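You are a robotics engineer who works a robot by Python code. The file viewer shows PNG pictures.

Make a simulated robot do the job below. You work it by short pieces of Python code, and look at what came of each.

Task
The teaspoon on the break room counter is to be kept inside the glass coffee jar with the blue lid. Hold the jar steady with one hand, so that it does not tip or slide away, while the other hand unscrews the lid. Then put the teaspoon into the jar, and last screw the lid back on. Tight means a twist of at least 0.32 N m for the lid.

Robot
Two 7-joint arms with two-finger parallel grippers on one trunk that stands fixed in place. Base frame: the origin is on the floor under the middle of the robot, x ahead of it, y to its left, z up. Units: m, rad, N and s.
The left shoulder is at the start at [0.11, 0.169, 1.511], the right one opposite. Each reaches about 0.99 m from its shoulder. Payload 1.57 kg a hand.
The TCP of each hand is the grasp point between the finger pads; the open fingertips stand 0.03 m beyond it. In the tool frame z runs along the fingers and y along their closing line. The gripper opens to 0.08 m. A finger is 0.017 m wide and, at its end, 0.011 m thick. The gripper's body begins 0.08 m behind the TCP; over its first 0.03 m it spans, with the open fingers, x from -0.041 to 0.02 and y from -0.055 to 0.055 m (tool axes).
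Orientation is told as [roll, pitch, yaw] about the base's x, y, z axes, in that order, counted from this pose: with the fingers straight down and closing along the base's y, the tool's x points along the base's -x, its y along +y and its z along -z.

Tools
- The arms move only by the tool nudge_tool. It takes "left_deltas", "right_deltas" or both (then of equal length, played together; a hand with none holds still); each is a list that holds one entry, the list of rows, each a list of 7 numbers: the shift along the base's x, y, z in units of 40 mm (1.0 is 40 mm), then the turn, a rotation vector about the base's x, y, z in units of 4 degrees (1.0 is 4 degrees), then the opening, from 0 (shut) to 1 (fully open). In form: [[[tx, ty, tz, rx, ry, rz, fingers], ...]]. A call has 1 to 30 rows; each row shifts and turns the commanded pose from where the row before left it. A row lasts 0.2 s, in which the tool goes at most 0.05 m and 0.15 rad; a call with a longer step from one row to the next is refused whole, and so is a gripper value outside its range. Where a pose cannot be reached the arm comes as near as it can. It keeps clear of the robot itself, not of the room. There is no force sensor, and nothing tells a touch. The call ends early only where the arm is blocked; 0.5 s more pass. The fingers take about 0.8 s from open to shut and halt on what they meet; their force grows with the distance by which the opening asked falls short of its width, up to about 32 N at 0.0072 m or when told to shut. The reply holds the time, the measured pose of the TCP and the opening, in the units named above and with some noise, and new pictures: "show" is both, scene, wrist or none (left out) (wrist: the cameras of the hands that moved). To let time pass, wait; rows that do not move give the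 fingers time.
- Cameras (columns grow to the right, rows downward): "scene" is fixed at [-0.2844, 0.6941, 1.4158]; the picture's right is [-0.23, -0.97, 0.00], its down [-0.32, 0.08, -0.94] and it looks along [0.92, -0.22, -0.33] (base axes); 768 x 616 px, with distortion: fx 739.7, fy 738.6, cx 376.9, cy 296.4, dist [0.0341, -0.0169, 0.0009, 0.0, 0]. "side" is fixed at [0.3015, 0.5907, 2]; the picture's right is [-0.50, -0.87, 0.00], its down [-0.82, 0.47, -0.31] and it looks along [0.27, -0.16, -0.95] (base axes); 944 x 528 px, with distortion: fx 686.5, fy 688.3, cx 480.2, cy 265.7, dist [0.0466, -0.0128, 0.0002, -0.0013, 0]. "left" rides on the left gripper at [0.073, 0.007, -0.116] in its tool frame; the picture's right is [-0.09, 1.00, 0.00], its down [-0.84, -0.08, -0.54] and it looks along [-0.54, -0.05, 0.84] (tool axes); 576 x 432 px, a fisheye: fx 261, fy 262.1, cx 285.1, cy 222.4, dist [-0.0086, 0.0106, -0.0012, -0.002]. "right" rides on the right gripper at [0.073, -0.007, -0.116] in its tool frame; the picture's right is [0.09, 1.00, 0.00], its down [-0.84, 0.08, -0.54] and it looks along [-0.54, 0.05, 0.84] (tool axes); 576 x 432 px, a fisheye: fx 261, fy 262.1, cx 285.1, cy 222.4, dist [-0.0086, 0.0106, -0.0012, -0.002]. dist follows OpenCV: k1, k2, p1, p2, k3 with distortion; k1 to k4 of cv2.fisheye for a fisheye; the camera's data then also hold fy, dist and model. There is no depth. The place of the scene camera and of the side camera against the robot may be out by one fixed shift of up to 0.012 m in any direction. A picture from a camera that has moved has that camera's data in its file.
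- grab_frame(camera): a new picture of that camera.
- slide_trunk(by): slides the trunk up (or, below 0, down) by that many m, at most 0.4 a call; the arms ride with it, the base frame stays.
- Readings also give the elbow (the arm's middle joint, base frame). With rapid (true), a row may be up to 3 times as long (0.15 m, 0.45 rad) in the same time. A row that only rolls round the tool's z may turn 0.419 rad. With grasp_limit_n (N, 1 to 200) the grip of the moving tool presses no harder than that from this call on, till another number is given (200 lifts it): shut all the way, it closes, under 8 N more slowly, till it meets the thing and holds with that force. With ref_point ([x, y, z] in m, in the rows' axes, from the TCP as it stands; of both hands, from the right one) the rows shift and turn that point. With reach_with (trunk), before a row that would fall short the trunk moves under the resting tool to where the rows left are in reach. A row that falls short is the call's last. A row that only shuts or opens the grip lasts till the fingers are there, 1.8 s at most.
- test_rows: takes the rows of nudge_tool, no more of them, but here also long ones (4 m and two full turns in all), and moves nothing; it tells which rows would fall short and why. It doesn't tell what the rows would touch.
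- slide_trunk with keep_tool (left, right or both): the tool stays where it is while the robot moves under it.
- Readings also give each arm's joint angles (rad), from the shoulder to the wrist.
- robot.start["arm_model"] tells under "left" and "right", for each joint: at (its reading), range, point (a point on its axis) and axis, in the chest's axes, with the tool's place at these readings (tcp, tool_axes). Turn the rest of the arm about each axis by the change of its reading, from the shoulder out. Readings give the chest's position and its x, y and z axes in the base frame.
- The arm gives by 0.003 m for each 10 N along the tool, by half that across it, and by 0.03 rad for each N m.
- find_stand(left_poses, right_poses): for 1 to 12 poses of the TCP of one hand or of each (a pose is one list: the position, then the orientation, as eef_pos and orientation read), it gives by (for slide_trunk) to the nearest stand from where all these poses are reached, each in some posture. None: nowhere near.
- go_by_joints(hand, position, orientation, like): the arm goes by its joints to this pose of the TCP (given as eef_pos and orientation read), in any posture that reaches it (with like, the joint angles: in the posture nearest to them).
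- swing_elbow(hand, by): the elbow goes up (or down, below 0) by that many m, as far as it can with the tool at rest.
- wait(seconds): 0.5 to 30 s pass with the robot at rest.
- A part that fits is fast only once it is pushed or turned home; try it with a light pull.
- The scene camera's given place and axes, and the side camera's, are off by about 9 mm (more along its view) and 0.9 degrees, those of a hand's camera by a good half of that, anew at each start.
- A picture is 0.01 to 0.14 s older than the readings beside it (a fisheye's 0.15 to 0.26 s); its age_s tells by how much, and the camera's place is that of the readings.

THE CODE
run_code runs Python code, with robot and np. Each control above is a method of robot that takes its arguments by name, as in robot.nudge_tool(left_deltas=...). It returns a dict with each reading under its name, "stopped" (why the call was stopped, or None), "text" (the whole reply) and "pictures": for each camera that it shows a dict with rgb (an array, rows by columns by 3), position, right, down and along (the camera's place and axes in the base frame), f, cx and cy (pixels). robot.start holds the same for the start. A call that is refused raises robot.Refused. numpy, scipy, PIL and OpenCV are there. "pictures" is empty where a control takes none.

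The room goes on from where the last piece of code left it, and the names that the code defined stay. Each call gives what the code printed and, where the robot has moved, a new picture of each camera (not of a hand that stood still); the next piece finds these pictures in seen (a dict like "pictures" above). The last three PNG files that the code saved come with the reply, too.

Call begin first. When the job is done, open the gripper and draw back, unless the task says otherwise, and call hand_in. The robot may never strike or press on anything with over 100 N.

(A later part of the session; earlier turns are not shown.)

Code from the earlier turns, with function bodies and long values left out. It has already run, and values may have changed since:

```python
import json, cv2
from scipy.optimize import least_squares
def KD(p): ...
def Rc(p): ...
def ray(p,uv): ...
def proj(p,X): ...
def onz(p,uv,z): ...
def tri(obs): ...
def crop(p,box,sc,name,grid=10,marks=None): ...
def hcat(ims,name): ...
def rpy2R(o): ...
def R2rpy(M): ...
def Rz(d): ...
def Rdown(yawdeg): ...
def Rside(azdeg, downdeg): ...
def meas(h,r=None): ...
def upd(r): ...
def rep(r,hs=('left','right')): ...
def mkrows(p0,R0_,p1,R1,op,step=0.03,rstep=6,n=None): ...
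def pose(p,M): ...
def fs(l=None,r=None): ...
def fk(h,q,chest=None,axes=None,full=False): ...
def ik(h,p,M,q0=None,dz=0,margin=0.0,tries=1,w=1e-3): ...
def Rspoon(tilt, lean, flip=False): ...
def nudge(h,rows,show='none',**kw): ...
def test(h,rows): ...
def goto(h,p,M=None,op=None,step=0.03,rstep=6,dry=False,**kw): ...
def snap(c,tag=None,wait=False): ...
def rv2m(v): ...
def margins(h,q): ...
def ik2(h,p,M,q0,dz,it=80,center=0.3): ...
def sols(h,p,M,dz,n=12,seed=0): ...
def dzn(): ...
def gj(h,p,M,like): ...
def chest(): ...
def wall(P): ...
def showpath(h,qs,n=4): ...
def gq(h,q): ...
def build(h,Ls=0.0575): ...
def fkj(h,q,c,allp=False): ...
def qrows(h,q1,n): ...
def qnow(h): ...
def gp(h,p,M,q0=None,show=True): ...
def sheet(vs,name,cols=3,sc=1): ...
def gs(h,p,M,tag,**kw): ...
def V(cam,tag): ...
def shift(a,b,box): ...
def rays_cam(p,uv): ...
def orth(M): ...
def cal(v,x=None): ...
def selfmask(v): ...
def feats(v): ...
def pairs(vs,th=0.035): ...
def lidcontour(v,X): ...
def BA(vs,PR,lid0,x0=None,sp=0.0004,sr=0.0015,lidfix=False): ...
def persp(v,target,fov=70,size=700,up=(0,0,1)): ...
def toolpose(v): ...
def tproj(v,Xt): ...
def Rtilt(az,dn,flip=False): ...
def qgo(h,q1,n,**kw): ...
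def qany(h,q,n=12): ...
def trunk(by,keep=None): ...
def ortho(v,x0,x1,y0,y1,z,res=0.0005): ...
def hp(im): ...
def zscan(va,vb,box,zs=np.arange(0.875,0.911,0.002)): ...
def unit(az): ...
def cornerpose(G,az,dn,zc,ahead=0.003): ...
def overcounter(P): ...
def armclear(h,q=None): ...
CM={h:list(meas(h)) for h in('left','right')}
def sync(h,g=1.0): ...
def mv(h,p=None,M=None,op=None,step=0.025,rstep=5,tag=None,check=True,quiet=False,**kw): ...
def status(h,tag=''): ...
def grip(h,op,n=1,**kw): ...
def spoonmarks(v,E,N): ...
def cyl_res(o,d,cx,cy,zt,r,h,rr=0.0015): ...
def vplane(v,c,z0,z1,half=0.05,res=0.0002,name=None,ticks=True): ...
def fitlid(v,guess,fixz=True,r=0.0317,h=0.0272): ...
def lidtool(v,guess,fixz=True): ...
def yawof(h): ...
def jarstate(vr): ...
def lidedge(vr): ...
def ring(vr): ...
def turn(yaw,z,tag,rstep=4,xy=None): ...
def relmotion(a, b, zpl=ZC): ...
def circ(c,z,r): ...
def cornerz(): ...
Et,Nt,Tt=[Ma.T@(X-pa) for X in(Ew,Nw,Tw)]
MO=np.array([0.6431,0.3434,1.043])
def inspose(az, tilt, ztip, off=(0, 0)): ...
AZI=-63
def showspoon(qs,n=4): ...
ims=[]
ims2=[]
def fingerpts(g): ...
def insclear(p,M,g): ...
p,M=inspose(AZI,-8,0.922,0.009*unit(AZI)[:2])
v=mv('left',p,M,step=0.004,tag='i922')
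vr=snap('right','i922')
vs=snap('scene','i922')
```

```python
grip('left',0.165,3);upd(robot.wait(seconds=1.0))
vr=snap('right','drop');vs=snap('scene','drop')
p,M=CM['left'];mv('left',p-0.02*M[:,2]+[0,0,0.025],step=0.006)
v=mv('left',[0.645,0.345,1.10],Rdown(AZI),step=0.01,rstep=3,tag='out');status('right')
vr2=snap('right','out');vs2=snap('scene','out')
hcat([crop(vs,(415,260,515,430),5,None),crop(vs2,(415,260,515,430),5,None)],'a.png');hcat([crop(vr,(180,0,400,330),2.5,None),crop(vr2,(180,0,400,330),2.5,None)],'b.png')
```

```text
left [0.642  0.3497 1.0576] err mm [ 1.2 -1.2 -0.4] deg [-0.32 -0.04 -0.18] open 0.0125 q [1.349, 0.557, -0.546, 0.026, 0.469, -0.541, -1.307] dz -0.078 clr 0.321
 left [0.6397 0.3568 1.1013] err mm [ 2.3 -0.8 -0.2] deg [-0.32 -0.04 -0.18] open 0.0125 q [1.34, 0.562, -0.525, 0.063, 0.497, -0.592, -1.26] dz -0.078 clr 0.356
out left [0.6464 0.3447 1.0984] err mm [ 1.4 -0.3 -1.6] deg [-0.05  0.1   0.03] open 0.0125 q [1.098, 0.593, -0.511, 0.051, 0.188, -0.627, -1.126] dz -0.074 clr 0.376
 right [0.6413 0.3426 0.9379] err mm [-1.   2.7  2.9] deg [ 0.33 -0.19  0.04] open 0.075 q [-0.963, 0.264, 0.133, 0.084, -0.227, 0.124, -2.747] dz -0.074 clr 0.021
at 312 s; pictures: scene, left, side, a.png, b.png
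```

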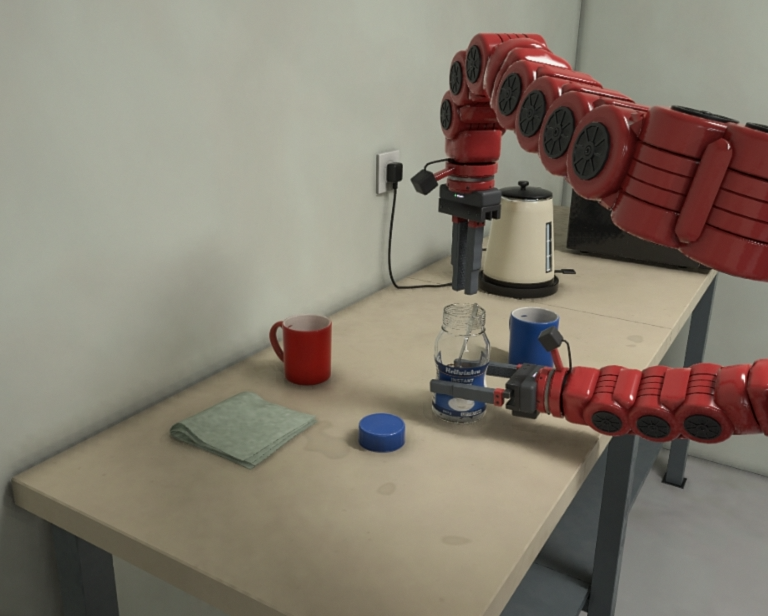

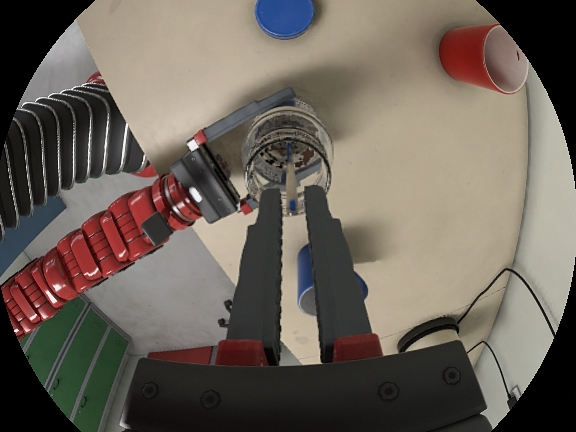

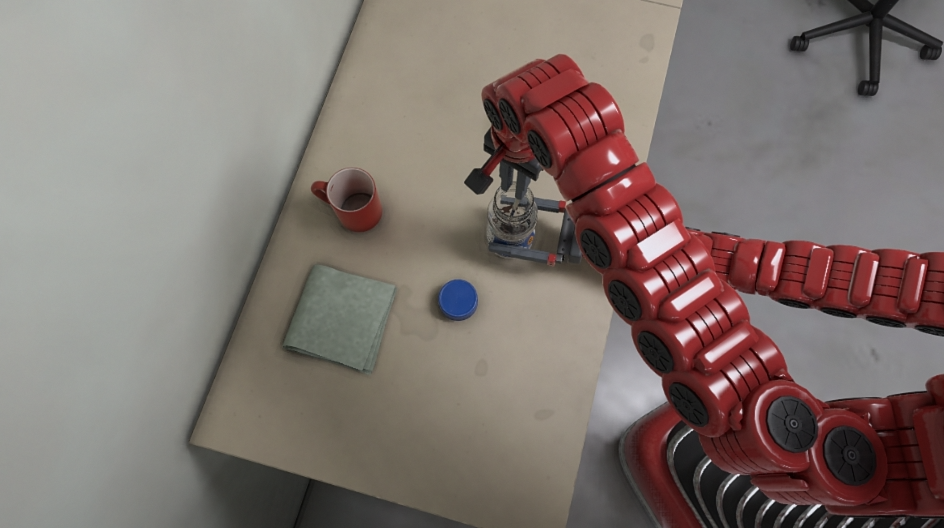

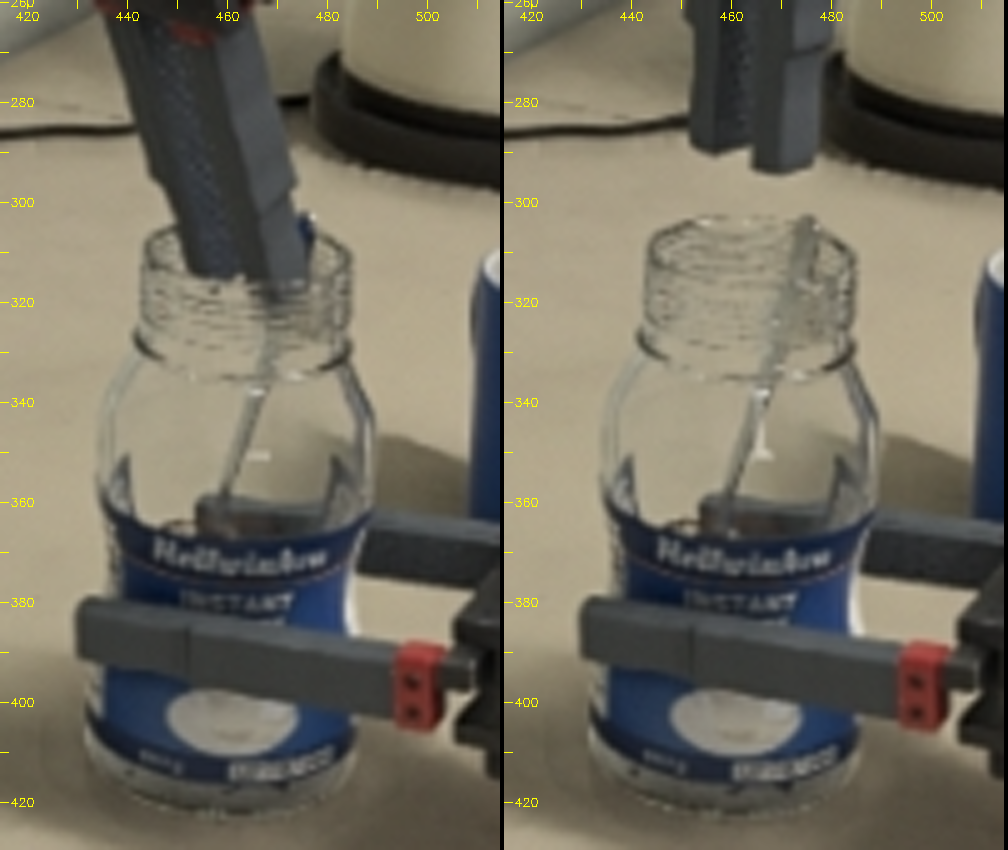

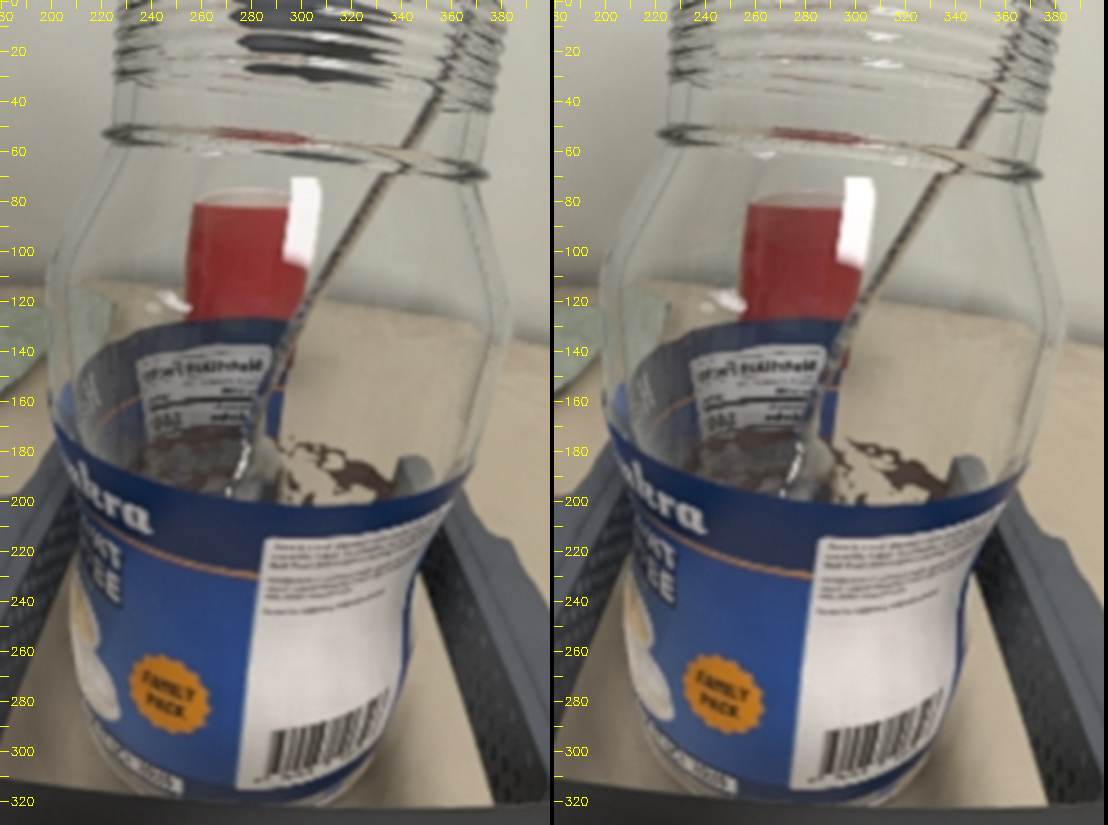

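```python
grip('left',1.0,1,grasp_limit_n=200)
va=mv('left',[0.6445+0.04*np.cos(np.radians(-63)),0.3435+0.04*np.sin(np.radians(-63)),1.10],Rdown(-63),tag='t1')
vb=mv('left',[0.6445+0.02*np.cos(np.radians(20)),0.3435+0.02*np.sin(np.radians(20)),1.10],Rdown(20),rstep=7,tag='t2')
hcat([crop(va,(230,50,350,180),7,None),crop(vb,(230,80,350,210),7,None)],'a.png')
```

```text
left [0.647  0.3438 1.1001] err mm [ 2.  -1.2  0.1] deg [-0.21  0.15  0.03] open 0.0797 q [1.089, 0.595, -0.506, 0.051, 0.19, -0.627, -1.129] dz -0.074 clr 0.377
t1 left [0.6633 0.3071 1.0997] err mm [ 0.6 -0.8 -0.3] deg [-0.21  0.15  0.03] open 0.0797 q [0.974, 0.599, -0.478, 0.04, 0.194, -0.62, -1.073] dz -0.074 clr 0.379
t2 left [0.6648 0.3492 1.0986] err mm [ 1.5 -1.1 -1.4] deg [-0.24  0.16 -0.  ] open 0.0797 q [0.932, 0.585, -0.408, 0.047, 0.141, -0.627, 0.269] dz -0.073 clr 0.374
at 322 s; pictures: scene, left, side, a.png
```

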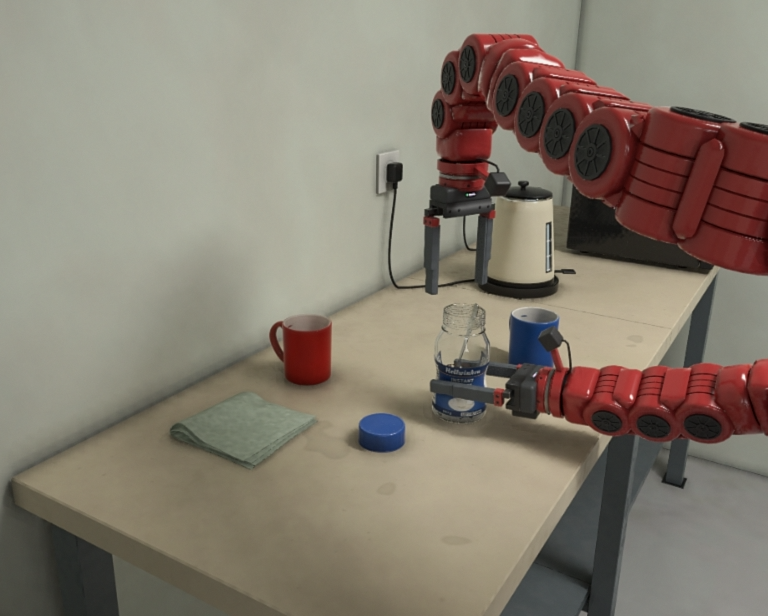

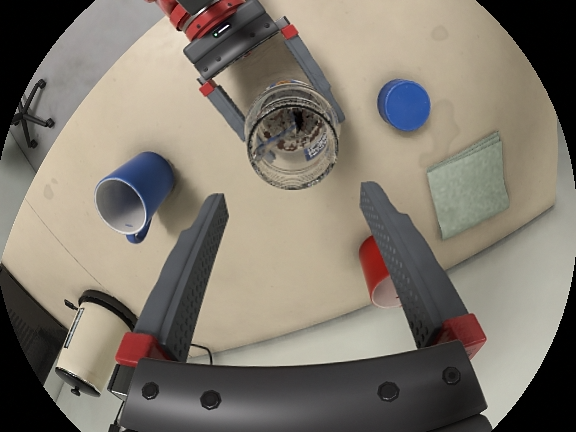

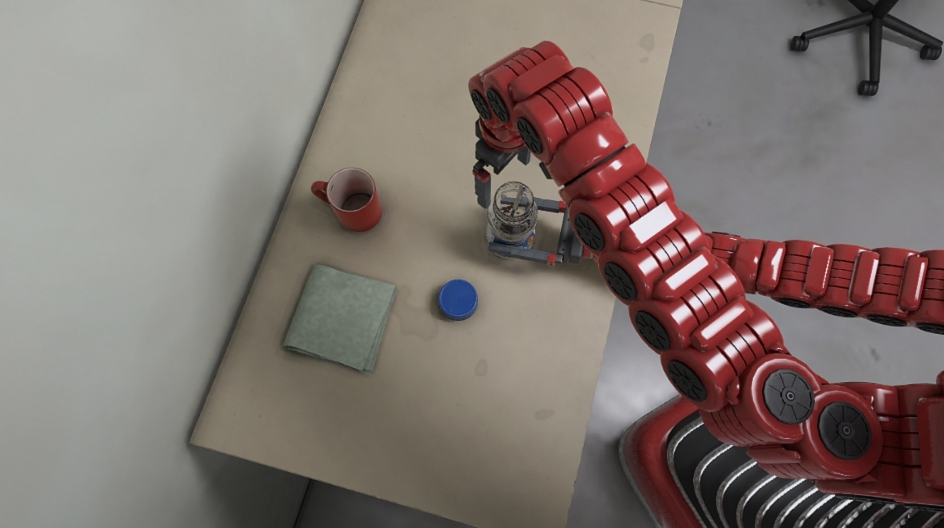

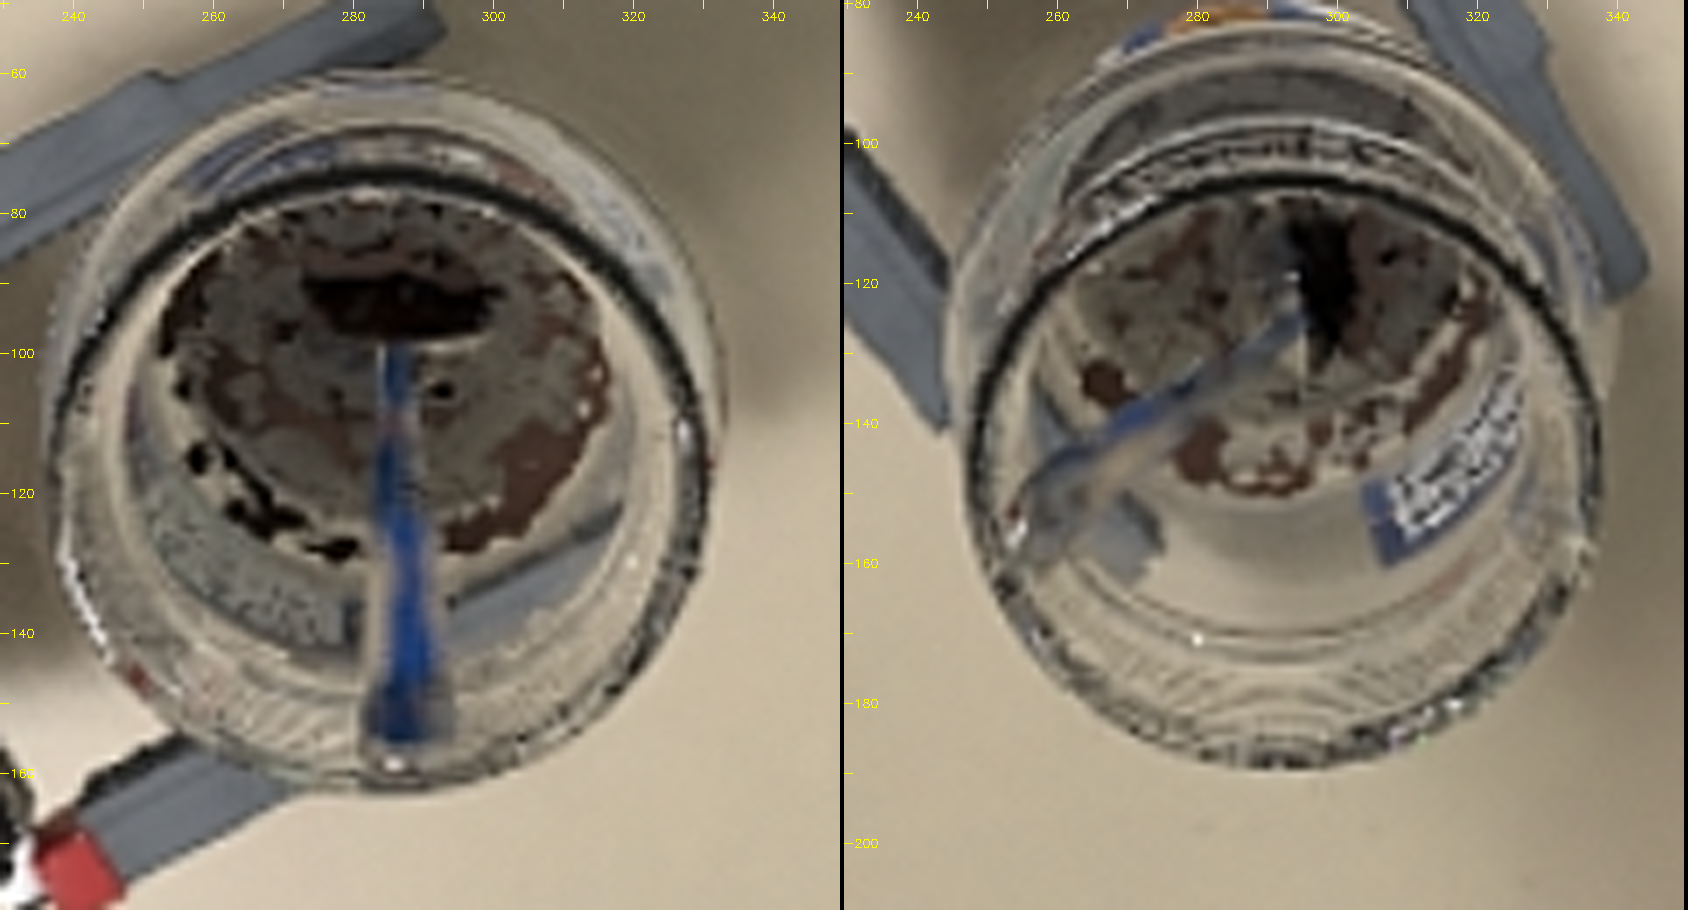

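```python
A,B,Rr,Oo=cal(va),cal(vb),cal(vr2),cal(V('left','out'))
print('end',tri([(A,(286,160)),(B,(253,159))]))
print('neck',tri([(A,(286,98.5)),(B,(294.5,124)),(Rr,(281,165))]))
def rimfit(v,pts):
    w=cal(v);d=rays_cam(v,np.array(pts,float))@Rc(w).T
    return w['position'],d
O1=rimfit(va,[(238.3,118),(246,93),(264,78),(284,74.5),(306,80),(322,94),(330,118),(325,140),(310,156),(286,162),(258,155),(244,142)])
O2=rimfit(vb,[(248,146),(253,126),(268,111),(292,105),(314,110),(330,125),(337,146),(333,165),(318,182),(292,188.5),(268,182),(254,167)])
def f(x):
    return np.concatenate([np.hypot(*((o+d*((x[2]-o[2])/d[:,2])[:,None])[:,:2]-x[:2]).T)-x[3] for o,d in (O1,O2)])
s=least_squares(f,[0.643,0.343,1.043,0.0285],x_scale=0.001);print('rim',s.x.round(4),np.abs(s.fun).max())
ims=[]
for z in (0.89,0.905,0.92,0.935):
    ims.append(np.vstack([ortho(x,0.60,0.69,0.30,0.39,z,0.00025)[0] for x in (va,vb)]))
hcat(ims,'a.png')
hcat([vplane(vr2,MO,0.875,1.055)],'b.png')
```

```text
end (array([0.65390519, 0.32200294, 1.05116984]), [0.0004, 0.0004])
neck (array([0.64323767, 0.34851753, 0.96129281]), [0.0007, 0.0001, 0.0007])
rim [0.6432 0.3446 1.0456 0.0285] 0.0005614216342015865
at 322 s; pictures: a.png, b.png
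```

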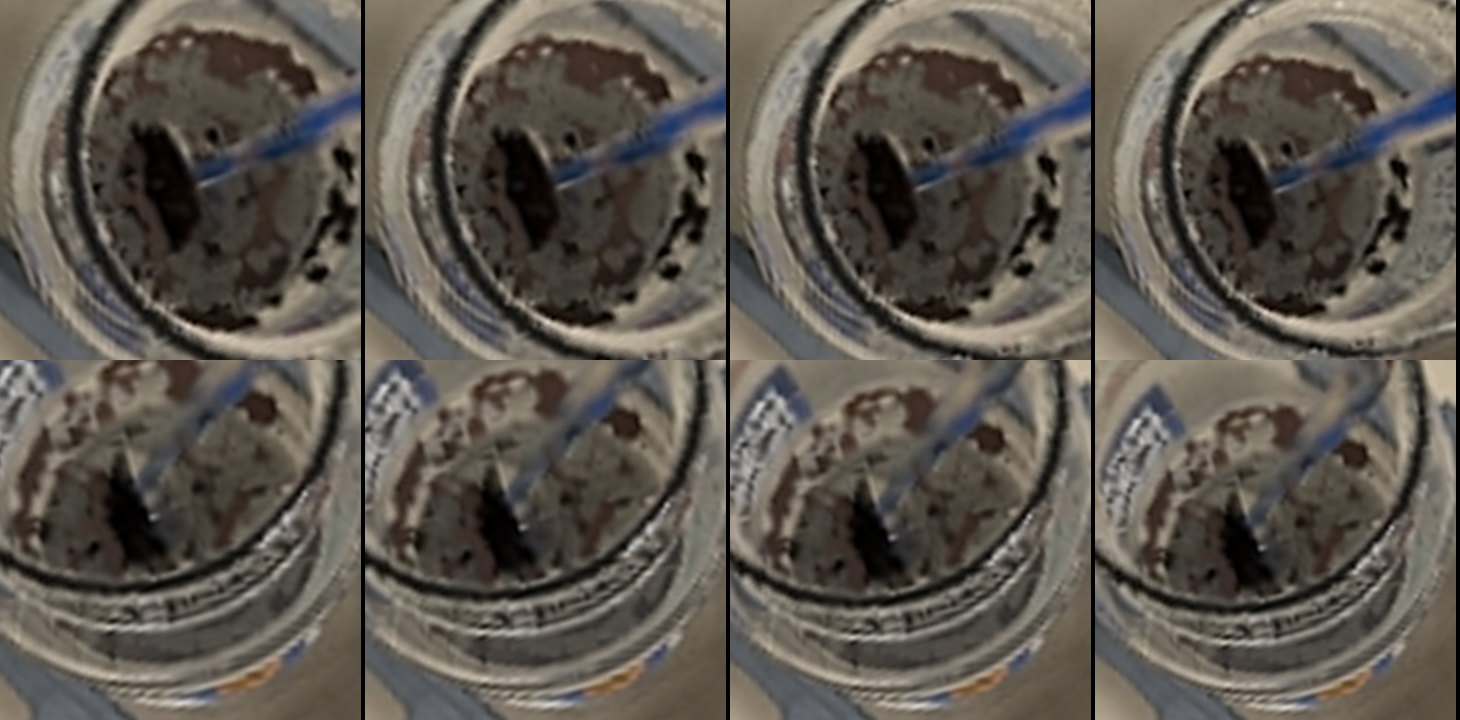

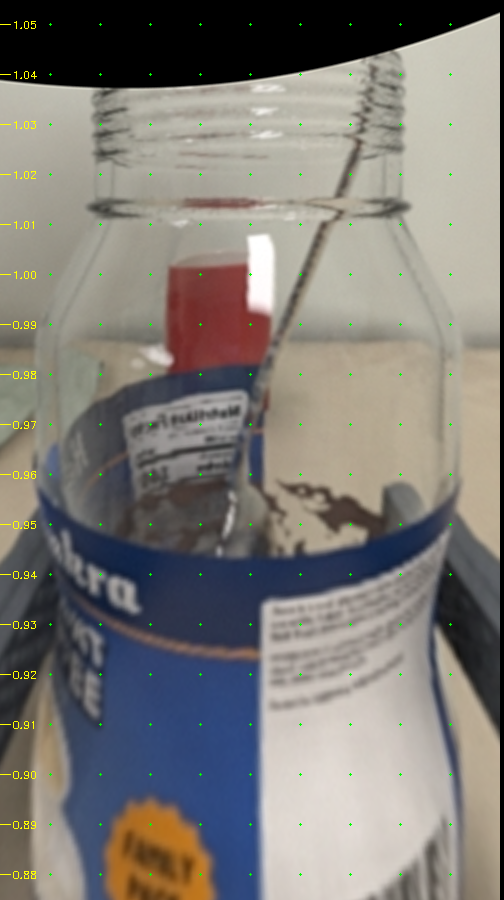

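```python
for t in('i945','i922'):
    p,M=toolpose(V('left',t));print(t,'E',(p+M@Et).round(4),'N',(p+M@Nt).round(4),'T',(p+M@Tt).round(4))
hcat([crop(V('left',t),(250,70,330,260),5,None) for t in('i0','i0.987','i945','i922')],'a.png')
hcat([crop(V('right',t),(215,120,365,230),4,None) for t in('i0.987','i922','out')],'b.png')
for z in np.arange(0.885,0.96,0.005):
    a_,b_=[ortho(x,0.60,0.69,0.30,0.39,z,0.0005)[0].astype(np.float32) for x in (va,vb)]
    fa,fb=[cv2.GaussianBlur((i[...,0]-i[...,1])/(i.sum(2)+60),(0,0),1.2) for i in(a_,b_)]
    X,Y=np.meshgrid(np.arange(0.69,0.60,-0.0005),np.arange(0.39,0.30,-0.0005),indexing='ij')
    m=(np.hypot(X-0.6432,Y-0.3446)<0.033)&(X>0.638)&(Y>0.335)
    print(round(z,3),np.corrcoef(fa[m],fb[m])[0,1].round(2),end=' | ')
```

```text
i945 E [0.6453 0.3411 1.0833] N [0.6446 0.3452 0.9898] T [0.6463 0.3421 0.9454]
i922 E [0.6494 0.332  1.0584] N [0.6435 0.3471 0.9663] T [0.6427 0.3493 0.9218]
0.885 -0.17 | 0.89 -0.15 | 0.895 -0.15 | 0.9 -0.16 | 0.905 -0.16 | 0.91 -0.17 | 0.915 -0.13 | 0.92 -0.07 | 0.925 0.02 | 0.93 0.11 | 0.935 0.18 | 0.94 0.24 | 0.945 0.31 | 0.95 0.35 | 0.955 0.34 |
at 322 s; pictures: a.png, b.png
```

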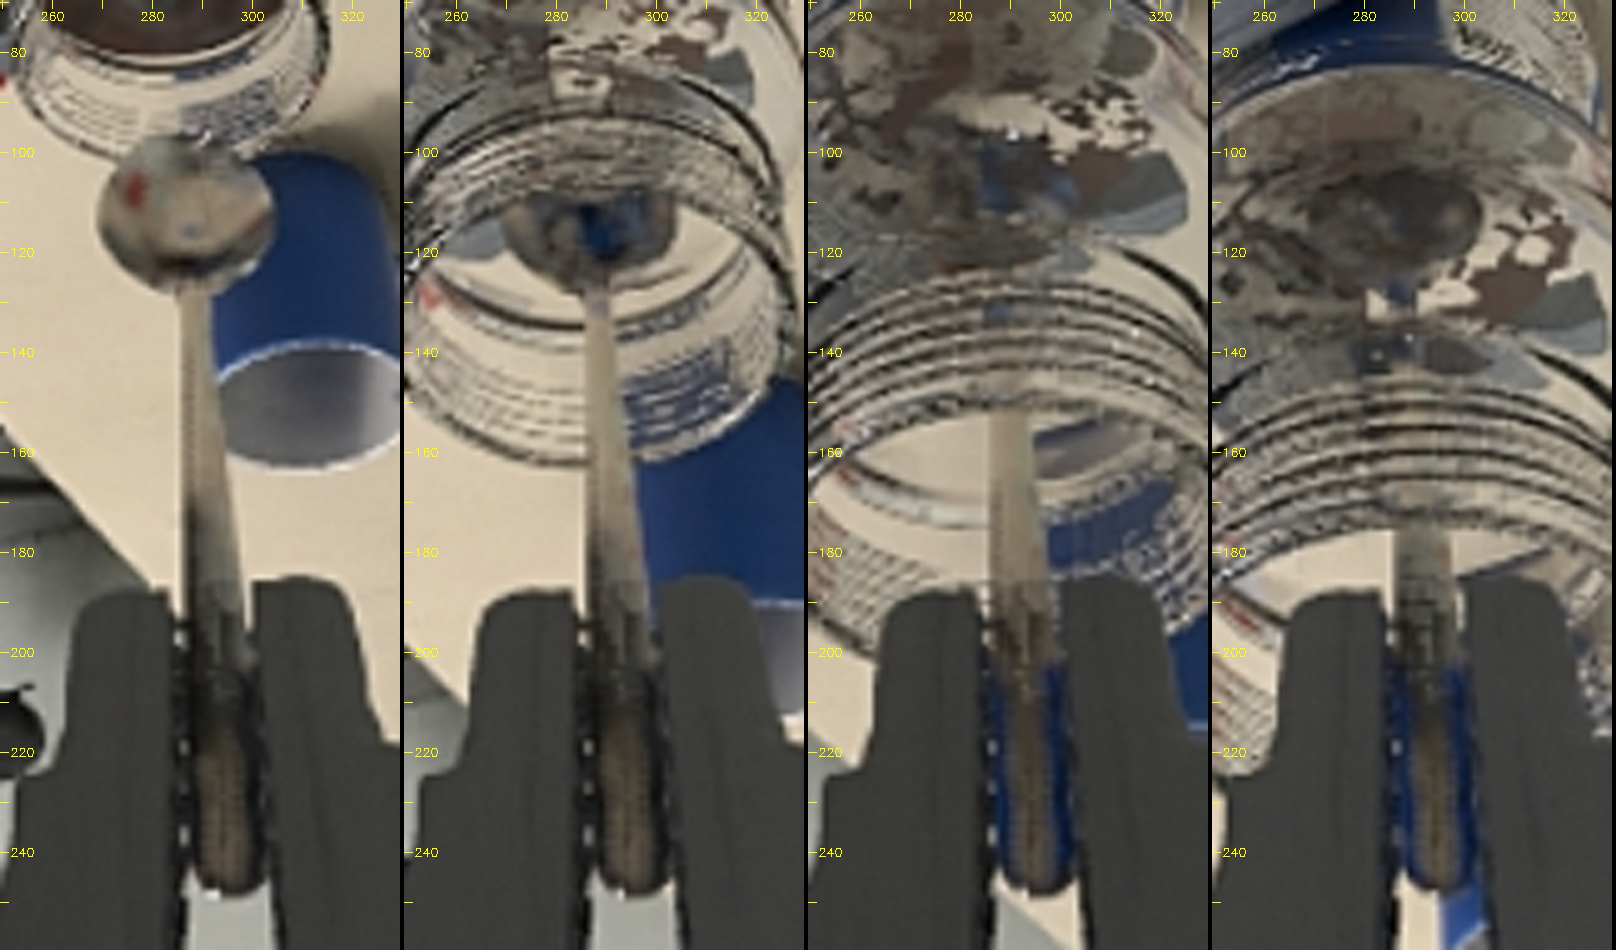

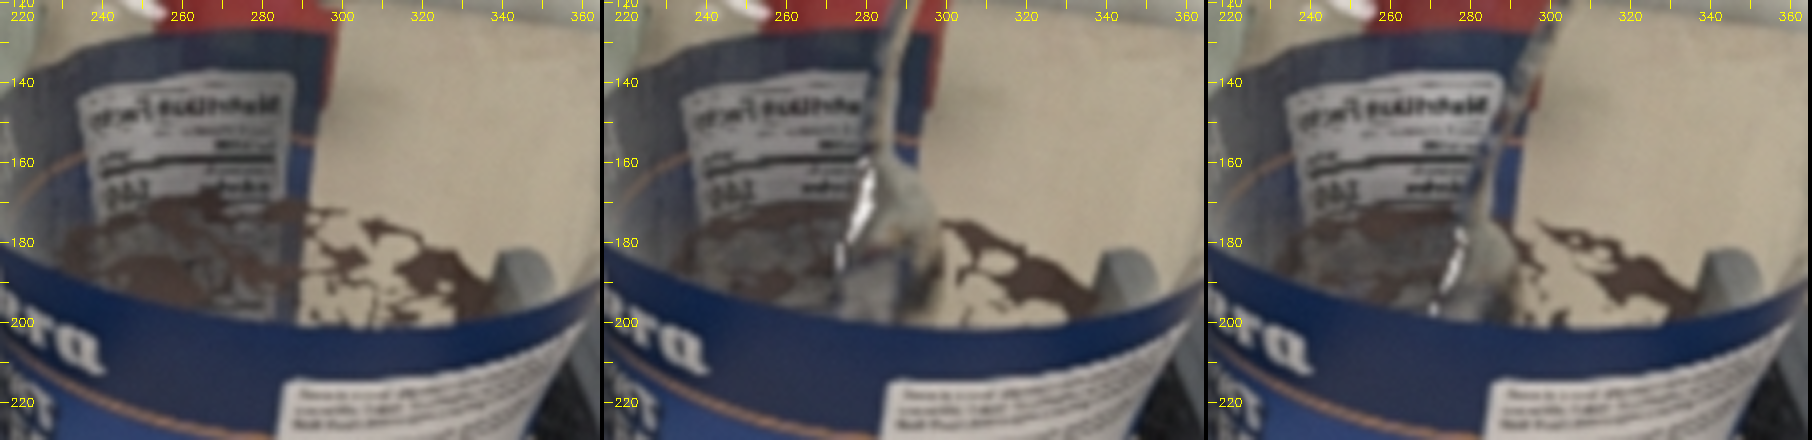

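```python
MO=np.array([0.6432,0.3446,1.0456]);EH=np.array([0.6539,0.3222,1.0512])
pc=EH[:2]-0.002*unit(-63)[:2]
sync('left',0.7)
mv('left',[pc[0],pc[1],1.095],Rdown(-63),rstep=7)
grip('left',0,2,grasp_limit_n=15)
def tipz():
    p,M=meas('left');return round((p+0.03*M[:,2])[2],4)
r0=snap('right','push0');ims=[crop(r0,(255,100,345,210),4,None)];ims2=[]
for z in (1.056,1.051,1.048):
    v=mv('left',[pc[0],pc[1],z+0.03],Rdown(-63),step=0.003,tag='push');vr=snap('right','push');vs=snap('scene','push');print('  tip z',tipz());status('right')
    ims.append(crop(vr,(255,100,345,210),4,None));ims2.append(crop(vs,(435,280,495,340),8,None))
hcat(ims,'a.png');hcat(ims2,'b.png')
```

```text
left [0.6538 0.325  1.0975] err mm [0.8 1.  2.5] deg [-0.33  0.02  0.09] open 0.0797 q [1.047, 0.581, -0.504, 0.059, 0.159, -0.632, -1.094] dz -0.073 clr 0.371
 left [0.6536 0.3243 1.0962] err mm [0.6 0.3 1.2] deg [-0.33  0.02  0.09] open 0.0003 q [1.047, 0.579, -0.504, 0.059, 0.157, -0.632, -1.094] dz -0.073 clr 0.369
push left [0.6535 0.3236 1.0872] err mm [ 0.5 -0.4  1.2] deg [-0.33  0.02  0.09] open 0.0003 q [1.052, 0.578, -0.508, 0.054, 0.15, -0.621, -1.098] dz -0.073 clr 0.368
  tip z 1.0572
 right [0.6413 0.3423 0.9379] err mm [-1.   2.4  2.9] deg [ 0.21 -0.07 -0.07] open 0.075 q [-0.929, 0.264, 0.113, 0.087, -0.237, 0.122, -2.765] dz -0.073 clr 0.022
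push left [0.6537 0.3241 1.0805] err mm [ 0.7  0.1 -0.5] deg [-0.33  0.02  0.09] open 0.0003 q [1.059, 0.576, -0.515, 0.051, 0.145, -0.616, -1.094] dz -0.073 clr 0.362
  tip z 1.0505
 right [0.6414 0.3423 0.9379] err mm [-0.9  2.4  2.9] deg [ 0.22 -0.06 -0.07] open 0.075 q [-0.929, 0.262, 0.113, 0.087, -0.237, 0.12, -2.765] dz -0.073 clr 0.018
push left [0.6546 0.3239 1.0776] err mm [ 1.6 -0.1 -0.4] deg [-0.33  0.02  0.09] open 0.0003 q [1.056, 0.576, -0.513, 0.047, 0.143, -0.613, -1.096] dz -0.073 clr 0.358
  tip z 1.0476
 right [0.6414 0.3423 0.9379] err mm [-0.9  2.4  2.9] deg [ 0.22 -0.06 -0.07] open 0.075 q [-0.929, 0.262, 0.113, 0.087, -0.237, 0.12, -2.765] dz -0.073 clr 0.018
at 337 s; pictures: scene, left, side, a.png, b.png
```

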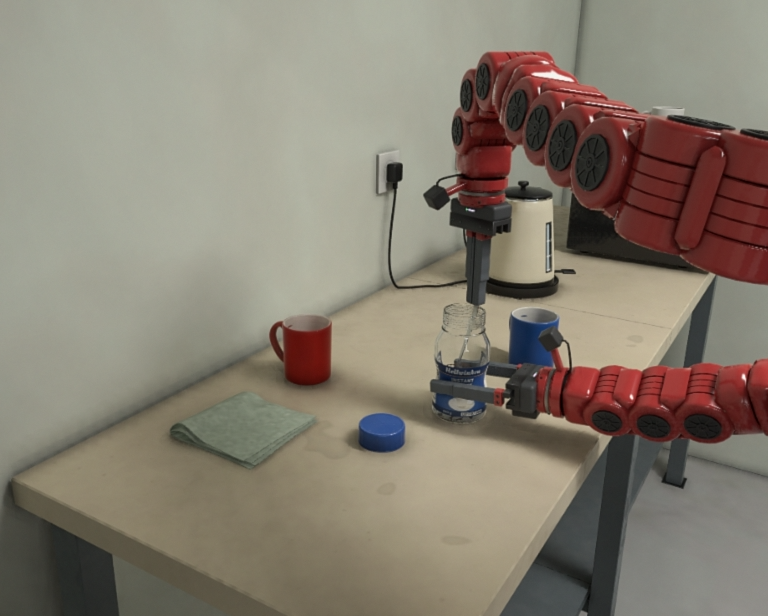

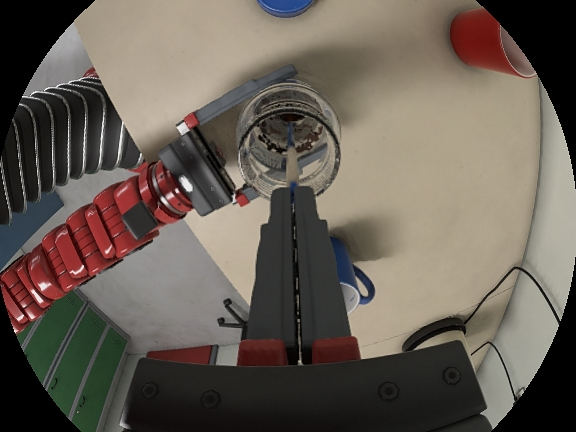

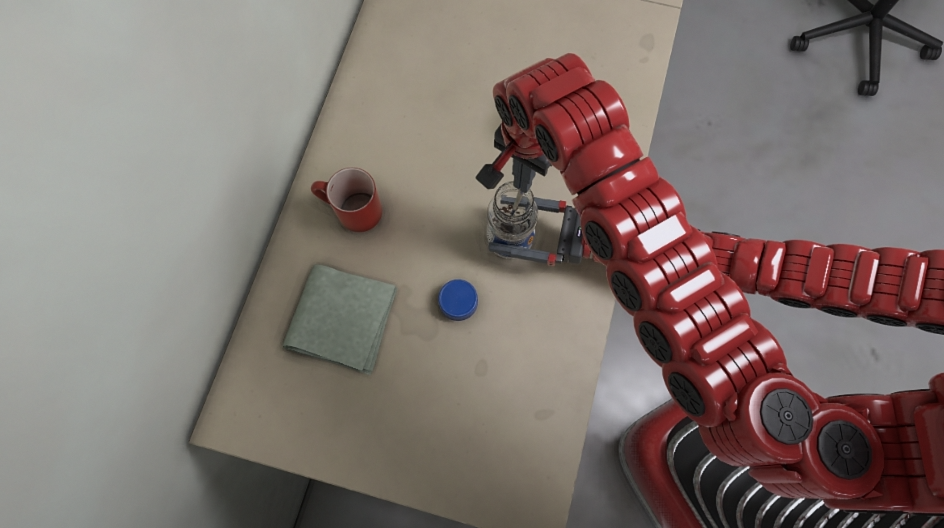

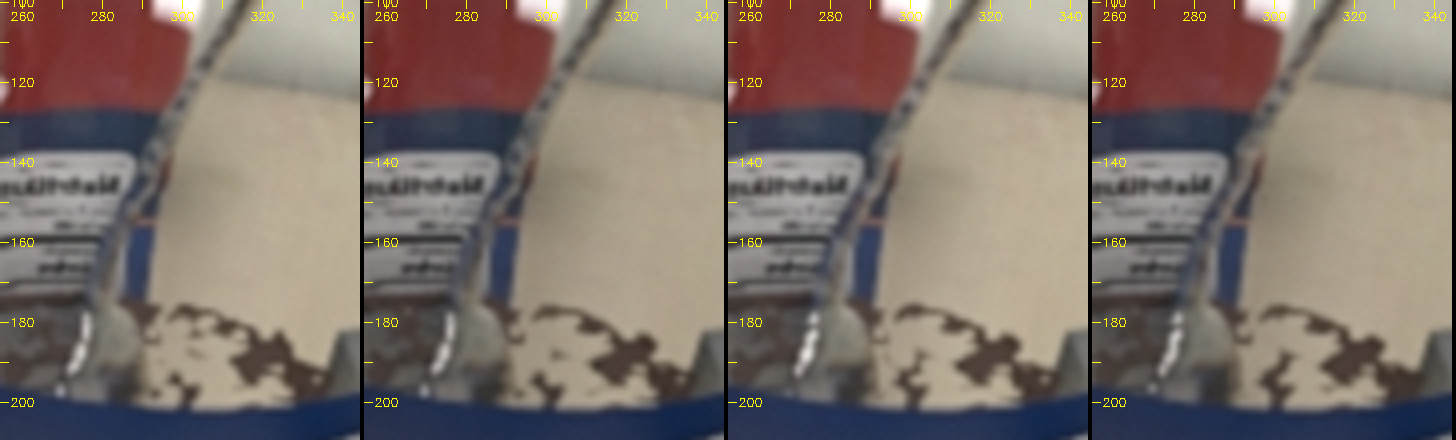

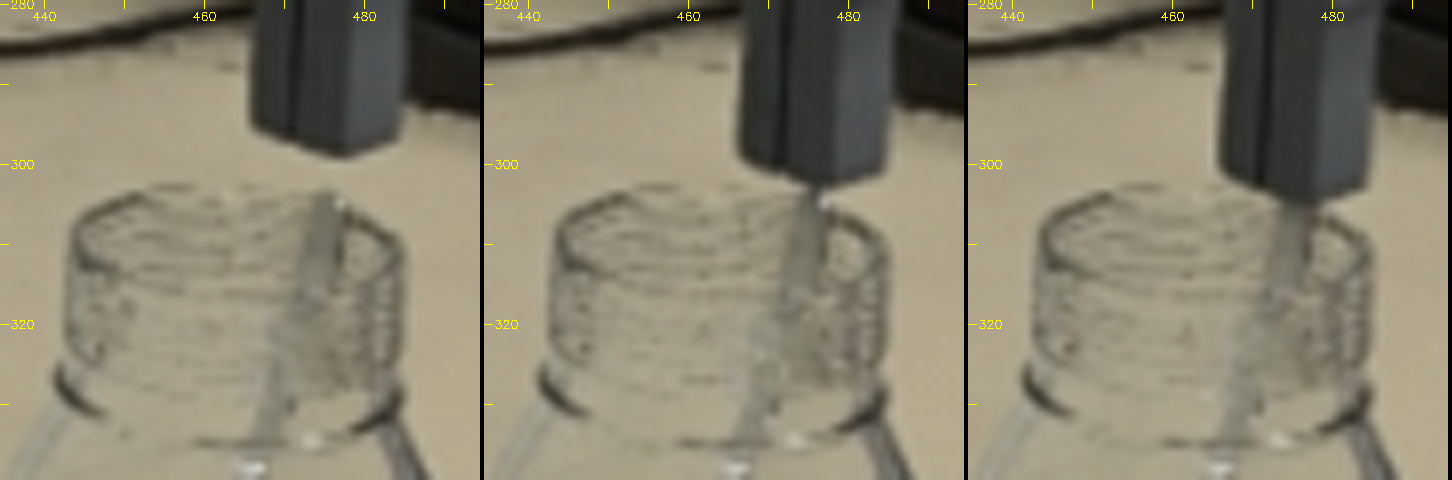

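```python
ims=[crop(vr,(255,100,345,210),4,None)];ims2=[crop(vs,(435,280,495,340),8,None)]
for z in (1.0455,1.0435):
    v=mv('left',[pc[0],pc[1],z+0.03],Rdown(-63),step=0.003,tag='push');vr=snap('right','push');vs=snap('scene','push');print('  tip z',tipz());status('right')
    ims.append(crop(vr,(255,100,345,210),4,None));ims2.append(crop(vs,(435,280,495,340),8,None))
hcat(ims,'a.png');hcat(ims2,'b.png')
```

```text
push left [0.655  0.3229 1.0756] err mm [ 2.  -1.1  0.1] deg [-0.33  0.02  0.09] open 0.0003 q [1.059, 0.574, -0.517, 0.045, 0.141, -0.609, -1.096] dz -0.073 clr 0.354
  tip z 1.0456
 right [0.6414 0.3423 0.938 ] err mm [-0.9  2.4  3. ] deg [ 0.22 -0.06 -0.07] open 0.075 q [-0.929, 0.264, 0.113, 0.087, -0.237, 0.122, -2.765] dz -0.073 clr 0.022
push left [0.6539 0.3247 1.0743] err mm [0.9 0.7 0.8] deg [-0.33  0.02  0.09] open 0.0003 q [1.061, 0.574, -0.517, 0.045, 0.141, -0.609, -1.098] dz -0.073 clr 0.354
  tip z 1.0443
 right [0.6414 0.3423 0.938 ] err mm [-0.9  2.4  3. ] deg [ 0.21 -0.07 -0.07] open 0.075 q [-0.929, 0.264, 0.113, 0.087, -0.237, 0.122, -2.765] dz -0.073 clr 0.022
at 342 s; pictures: scene, left, side, a.png, b.png
```

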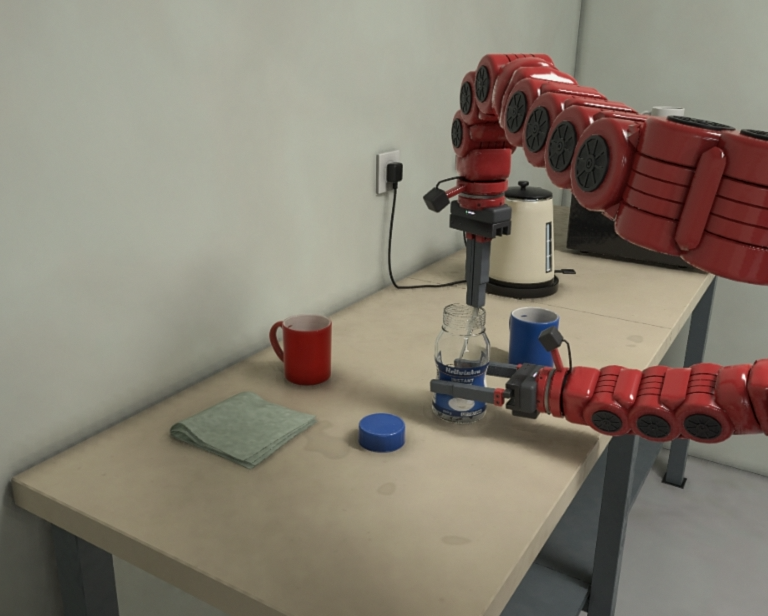

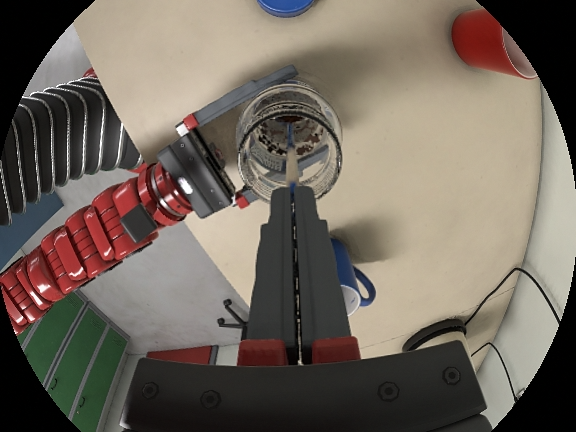

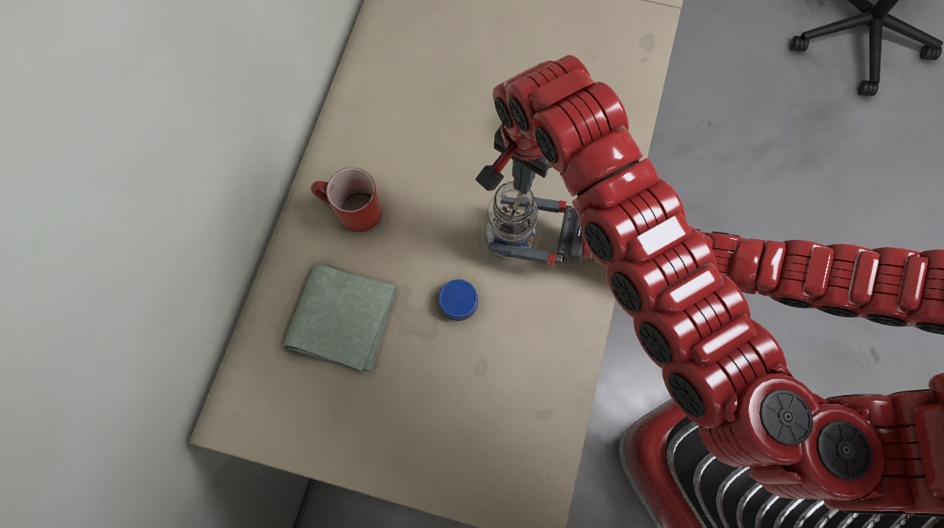

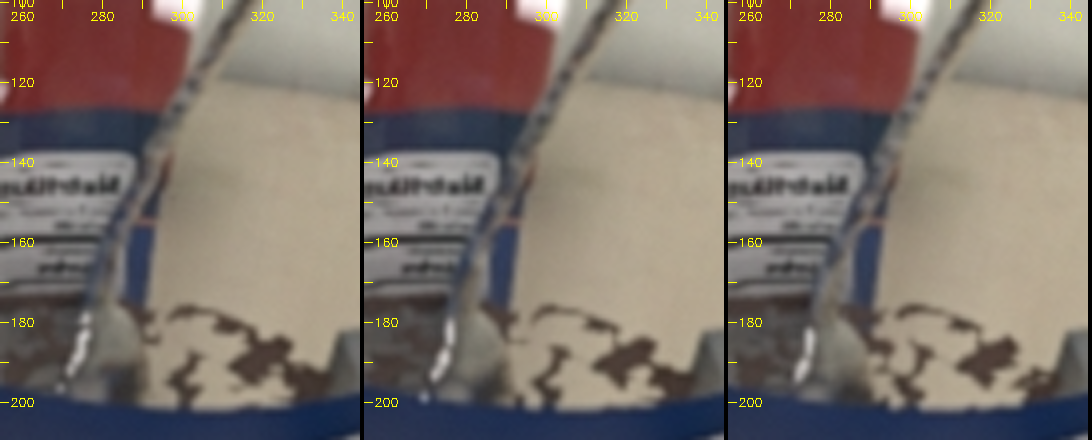

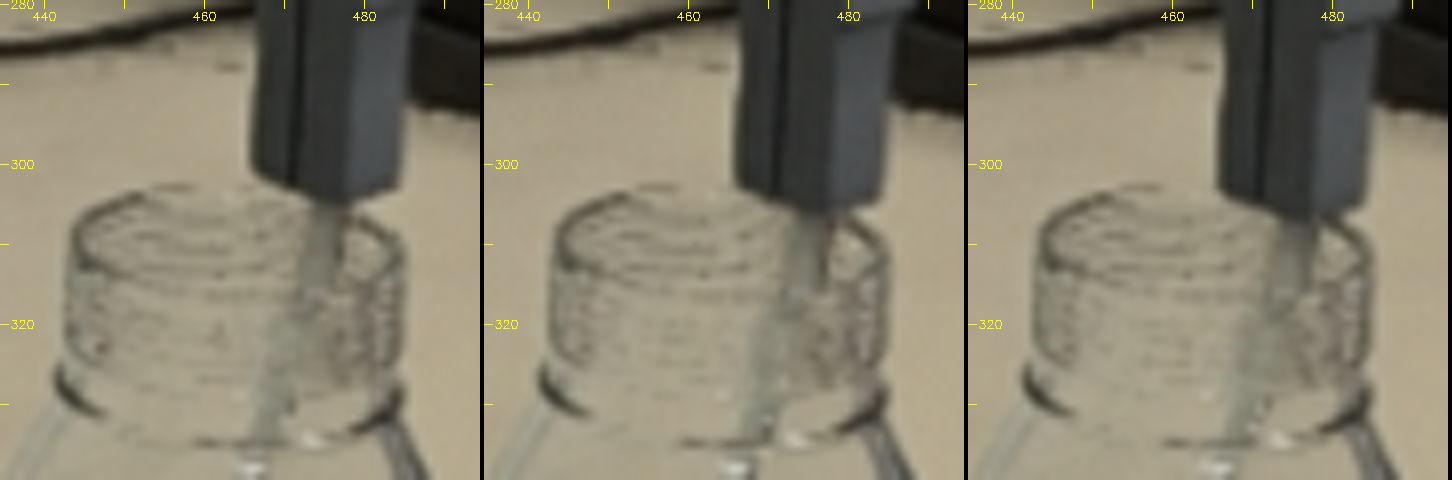

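```python
ims=[crop(r0,(255,100,345,210),4,None),crop(vr,(255,100,345,210),4,None)];ims2=[crop(vs,(435,280,495,340),8,None)]
v=mv('left',[pc[0],pc[1],1.095],Rdown(-63),step=0.004,tag='up');upd(robot.wait(seconds=1));vr=snap('right','up');vs=snap('scene','up')
ims.append(crop(vr,(255,100,345,210),4,None));ims2.append(crop(vs,(435,280,495,340),8,None));ims2.append(crop(vs2,(435,280,495,340),8,None))
hcat(ims,'a.png');hcat(ims2,'b.png');crop(v,(230,90,350,220),7,'c.png');
```

```text
up left [0.6513 0.3243 1.0951] err mm [-1.7  0.3  0.1] deg [-0.33  0.02  0.09] open 0.0003 q [1.052, 0.578, -0.508, 0.061, 0.154, -0.634, -1.093] dz -0.073 clr 0.369
at 349 s; pictures: scene, left, side, a.png, b.png, c.png
```

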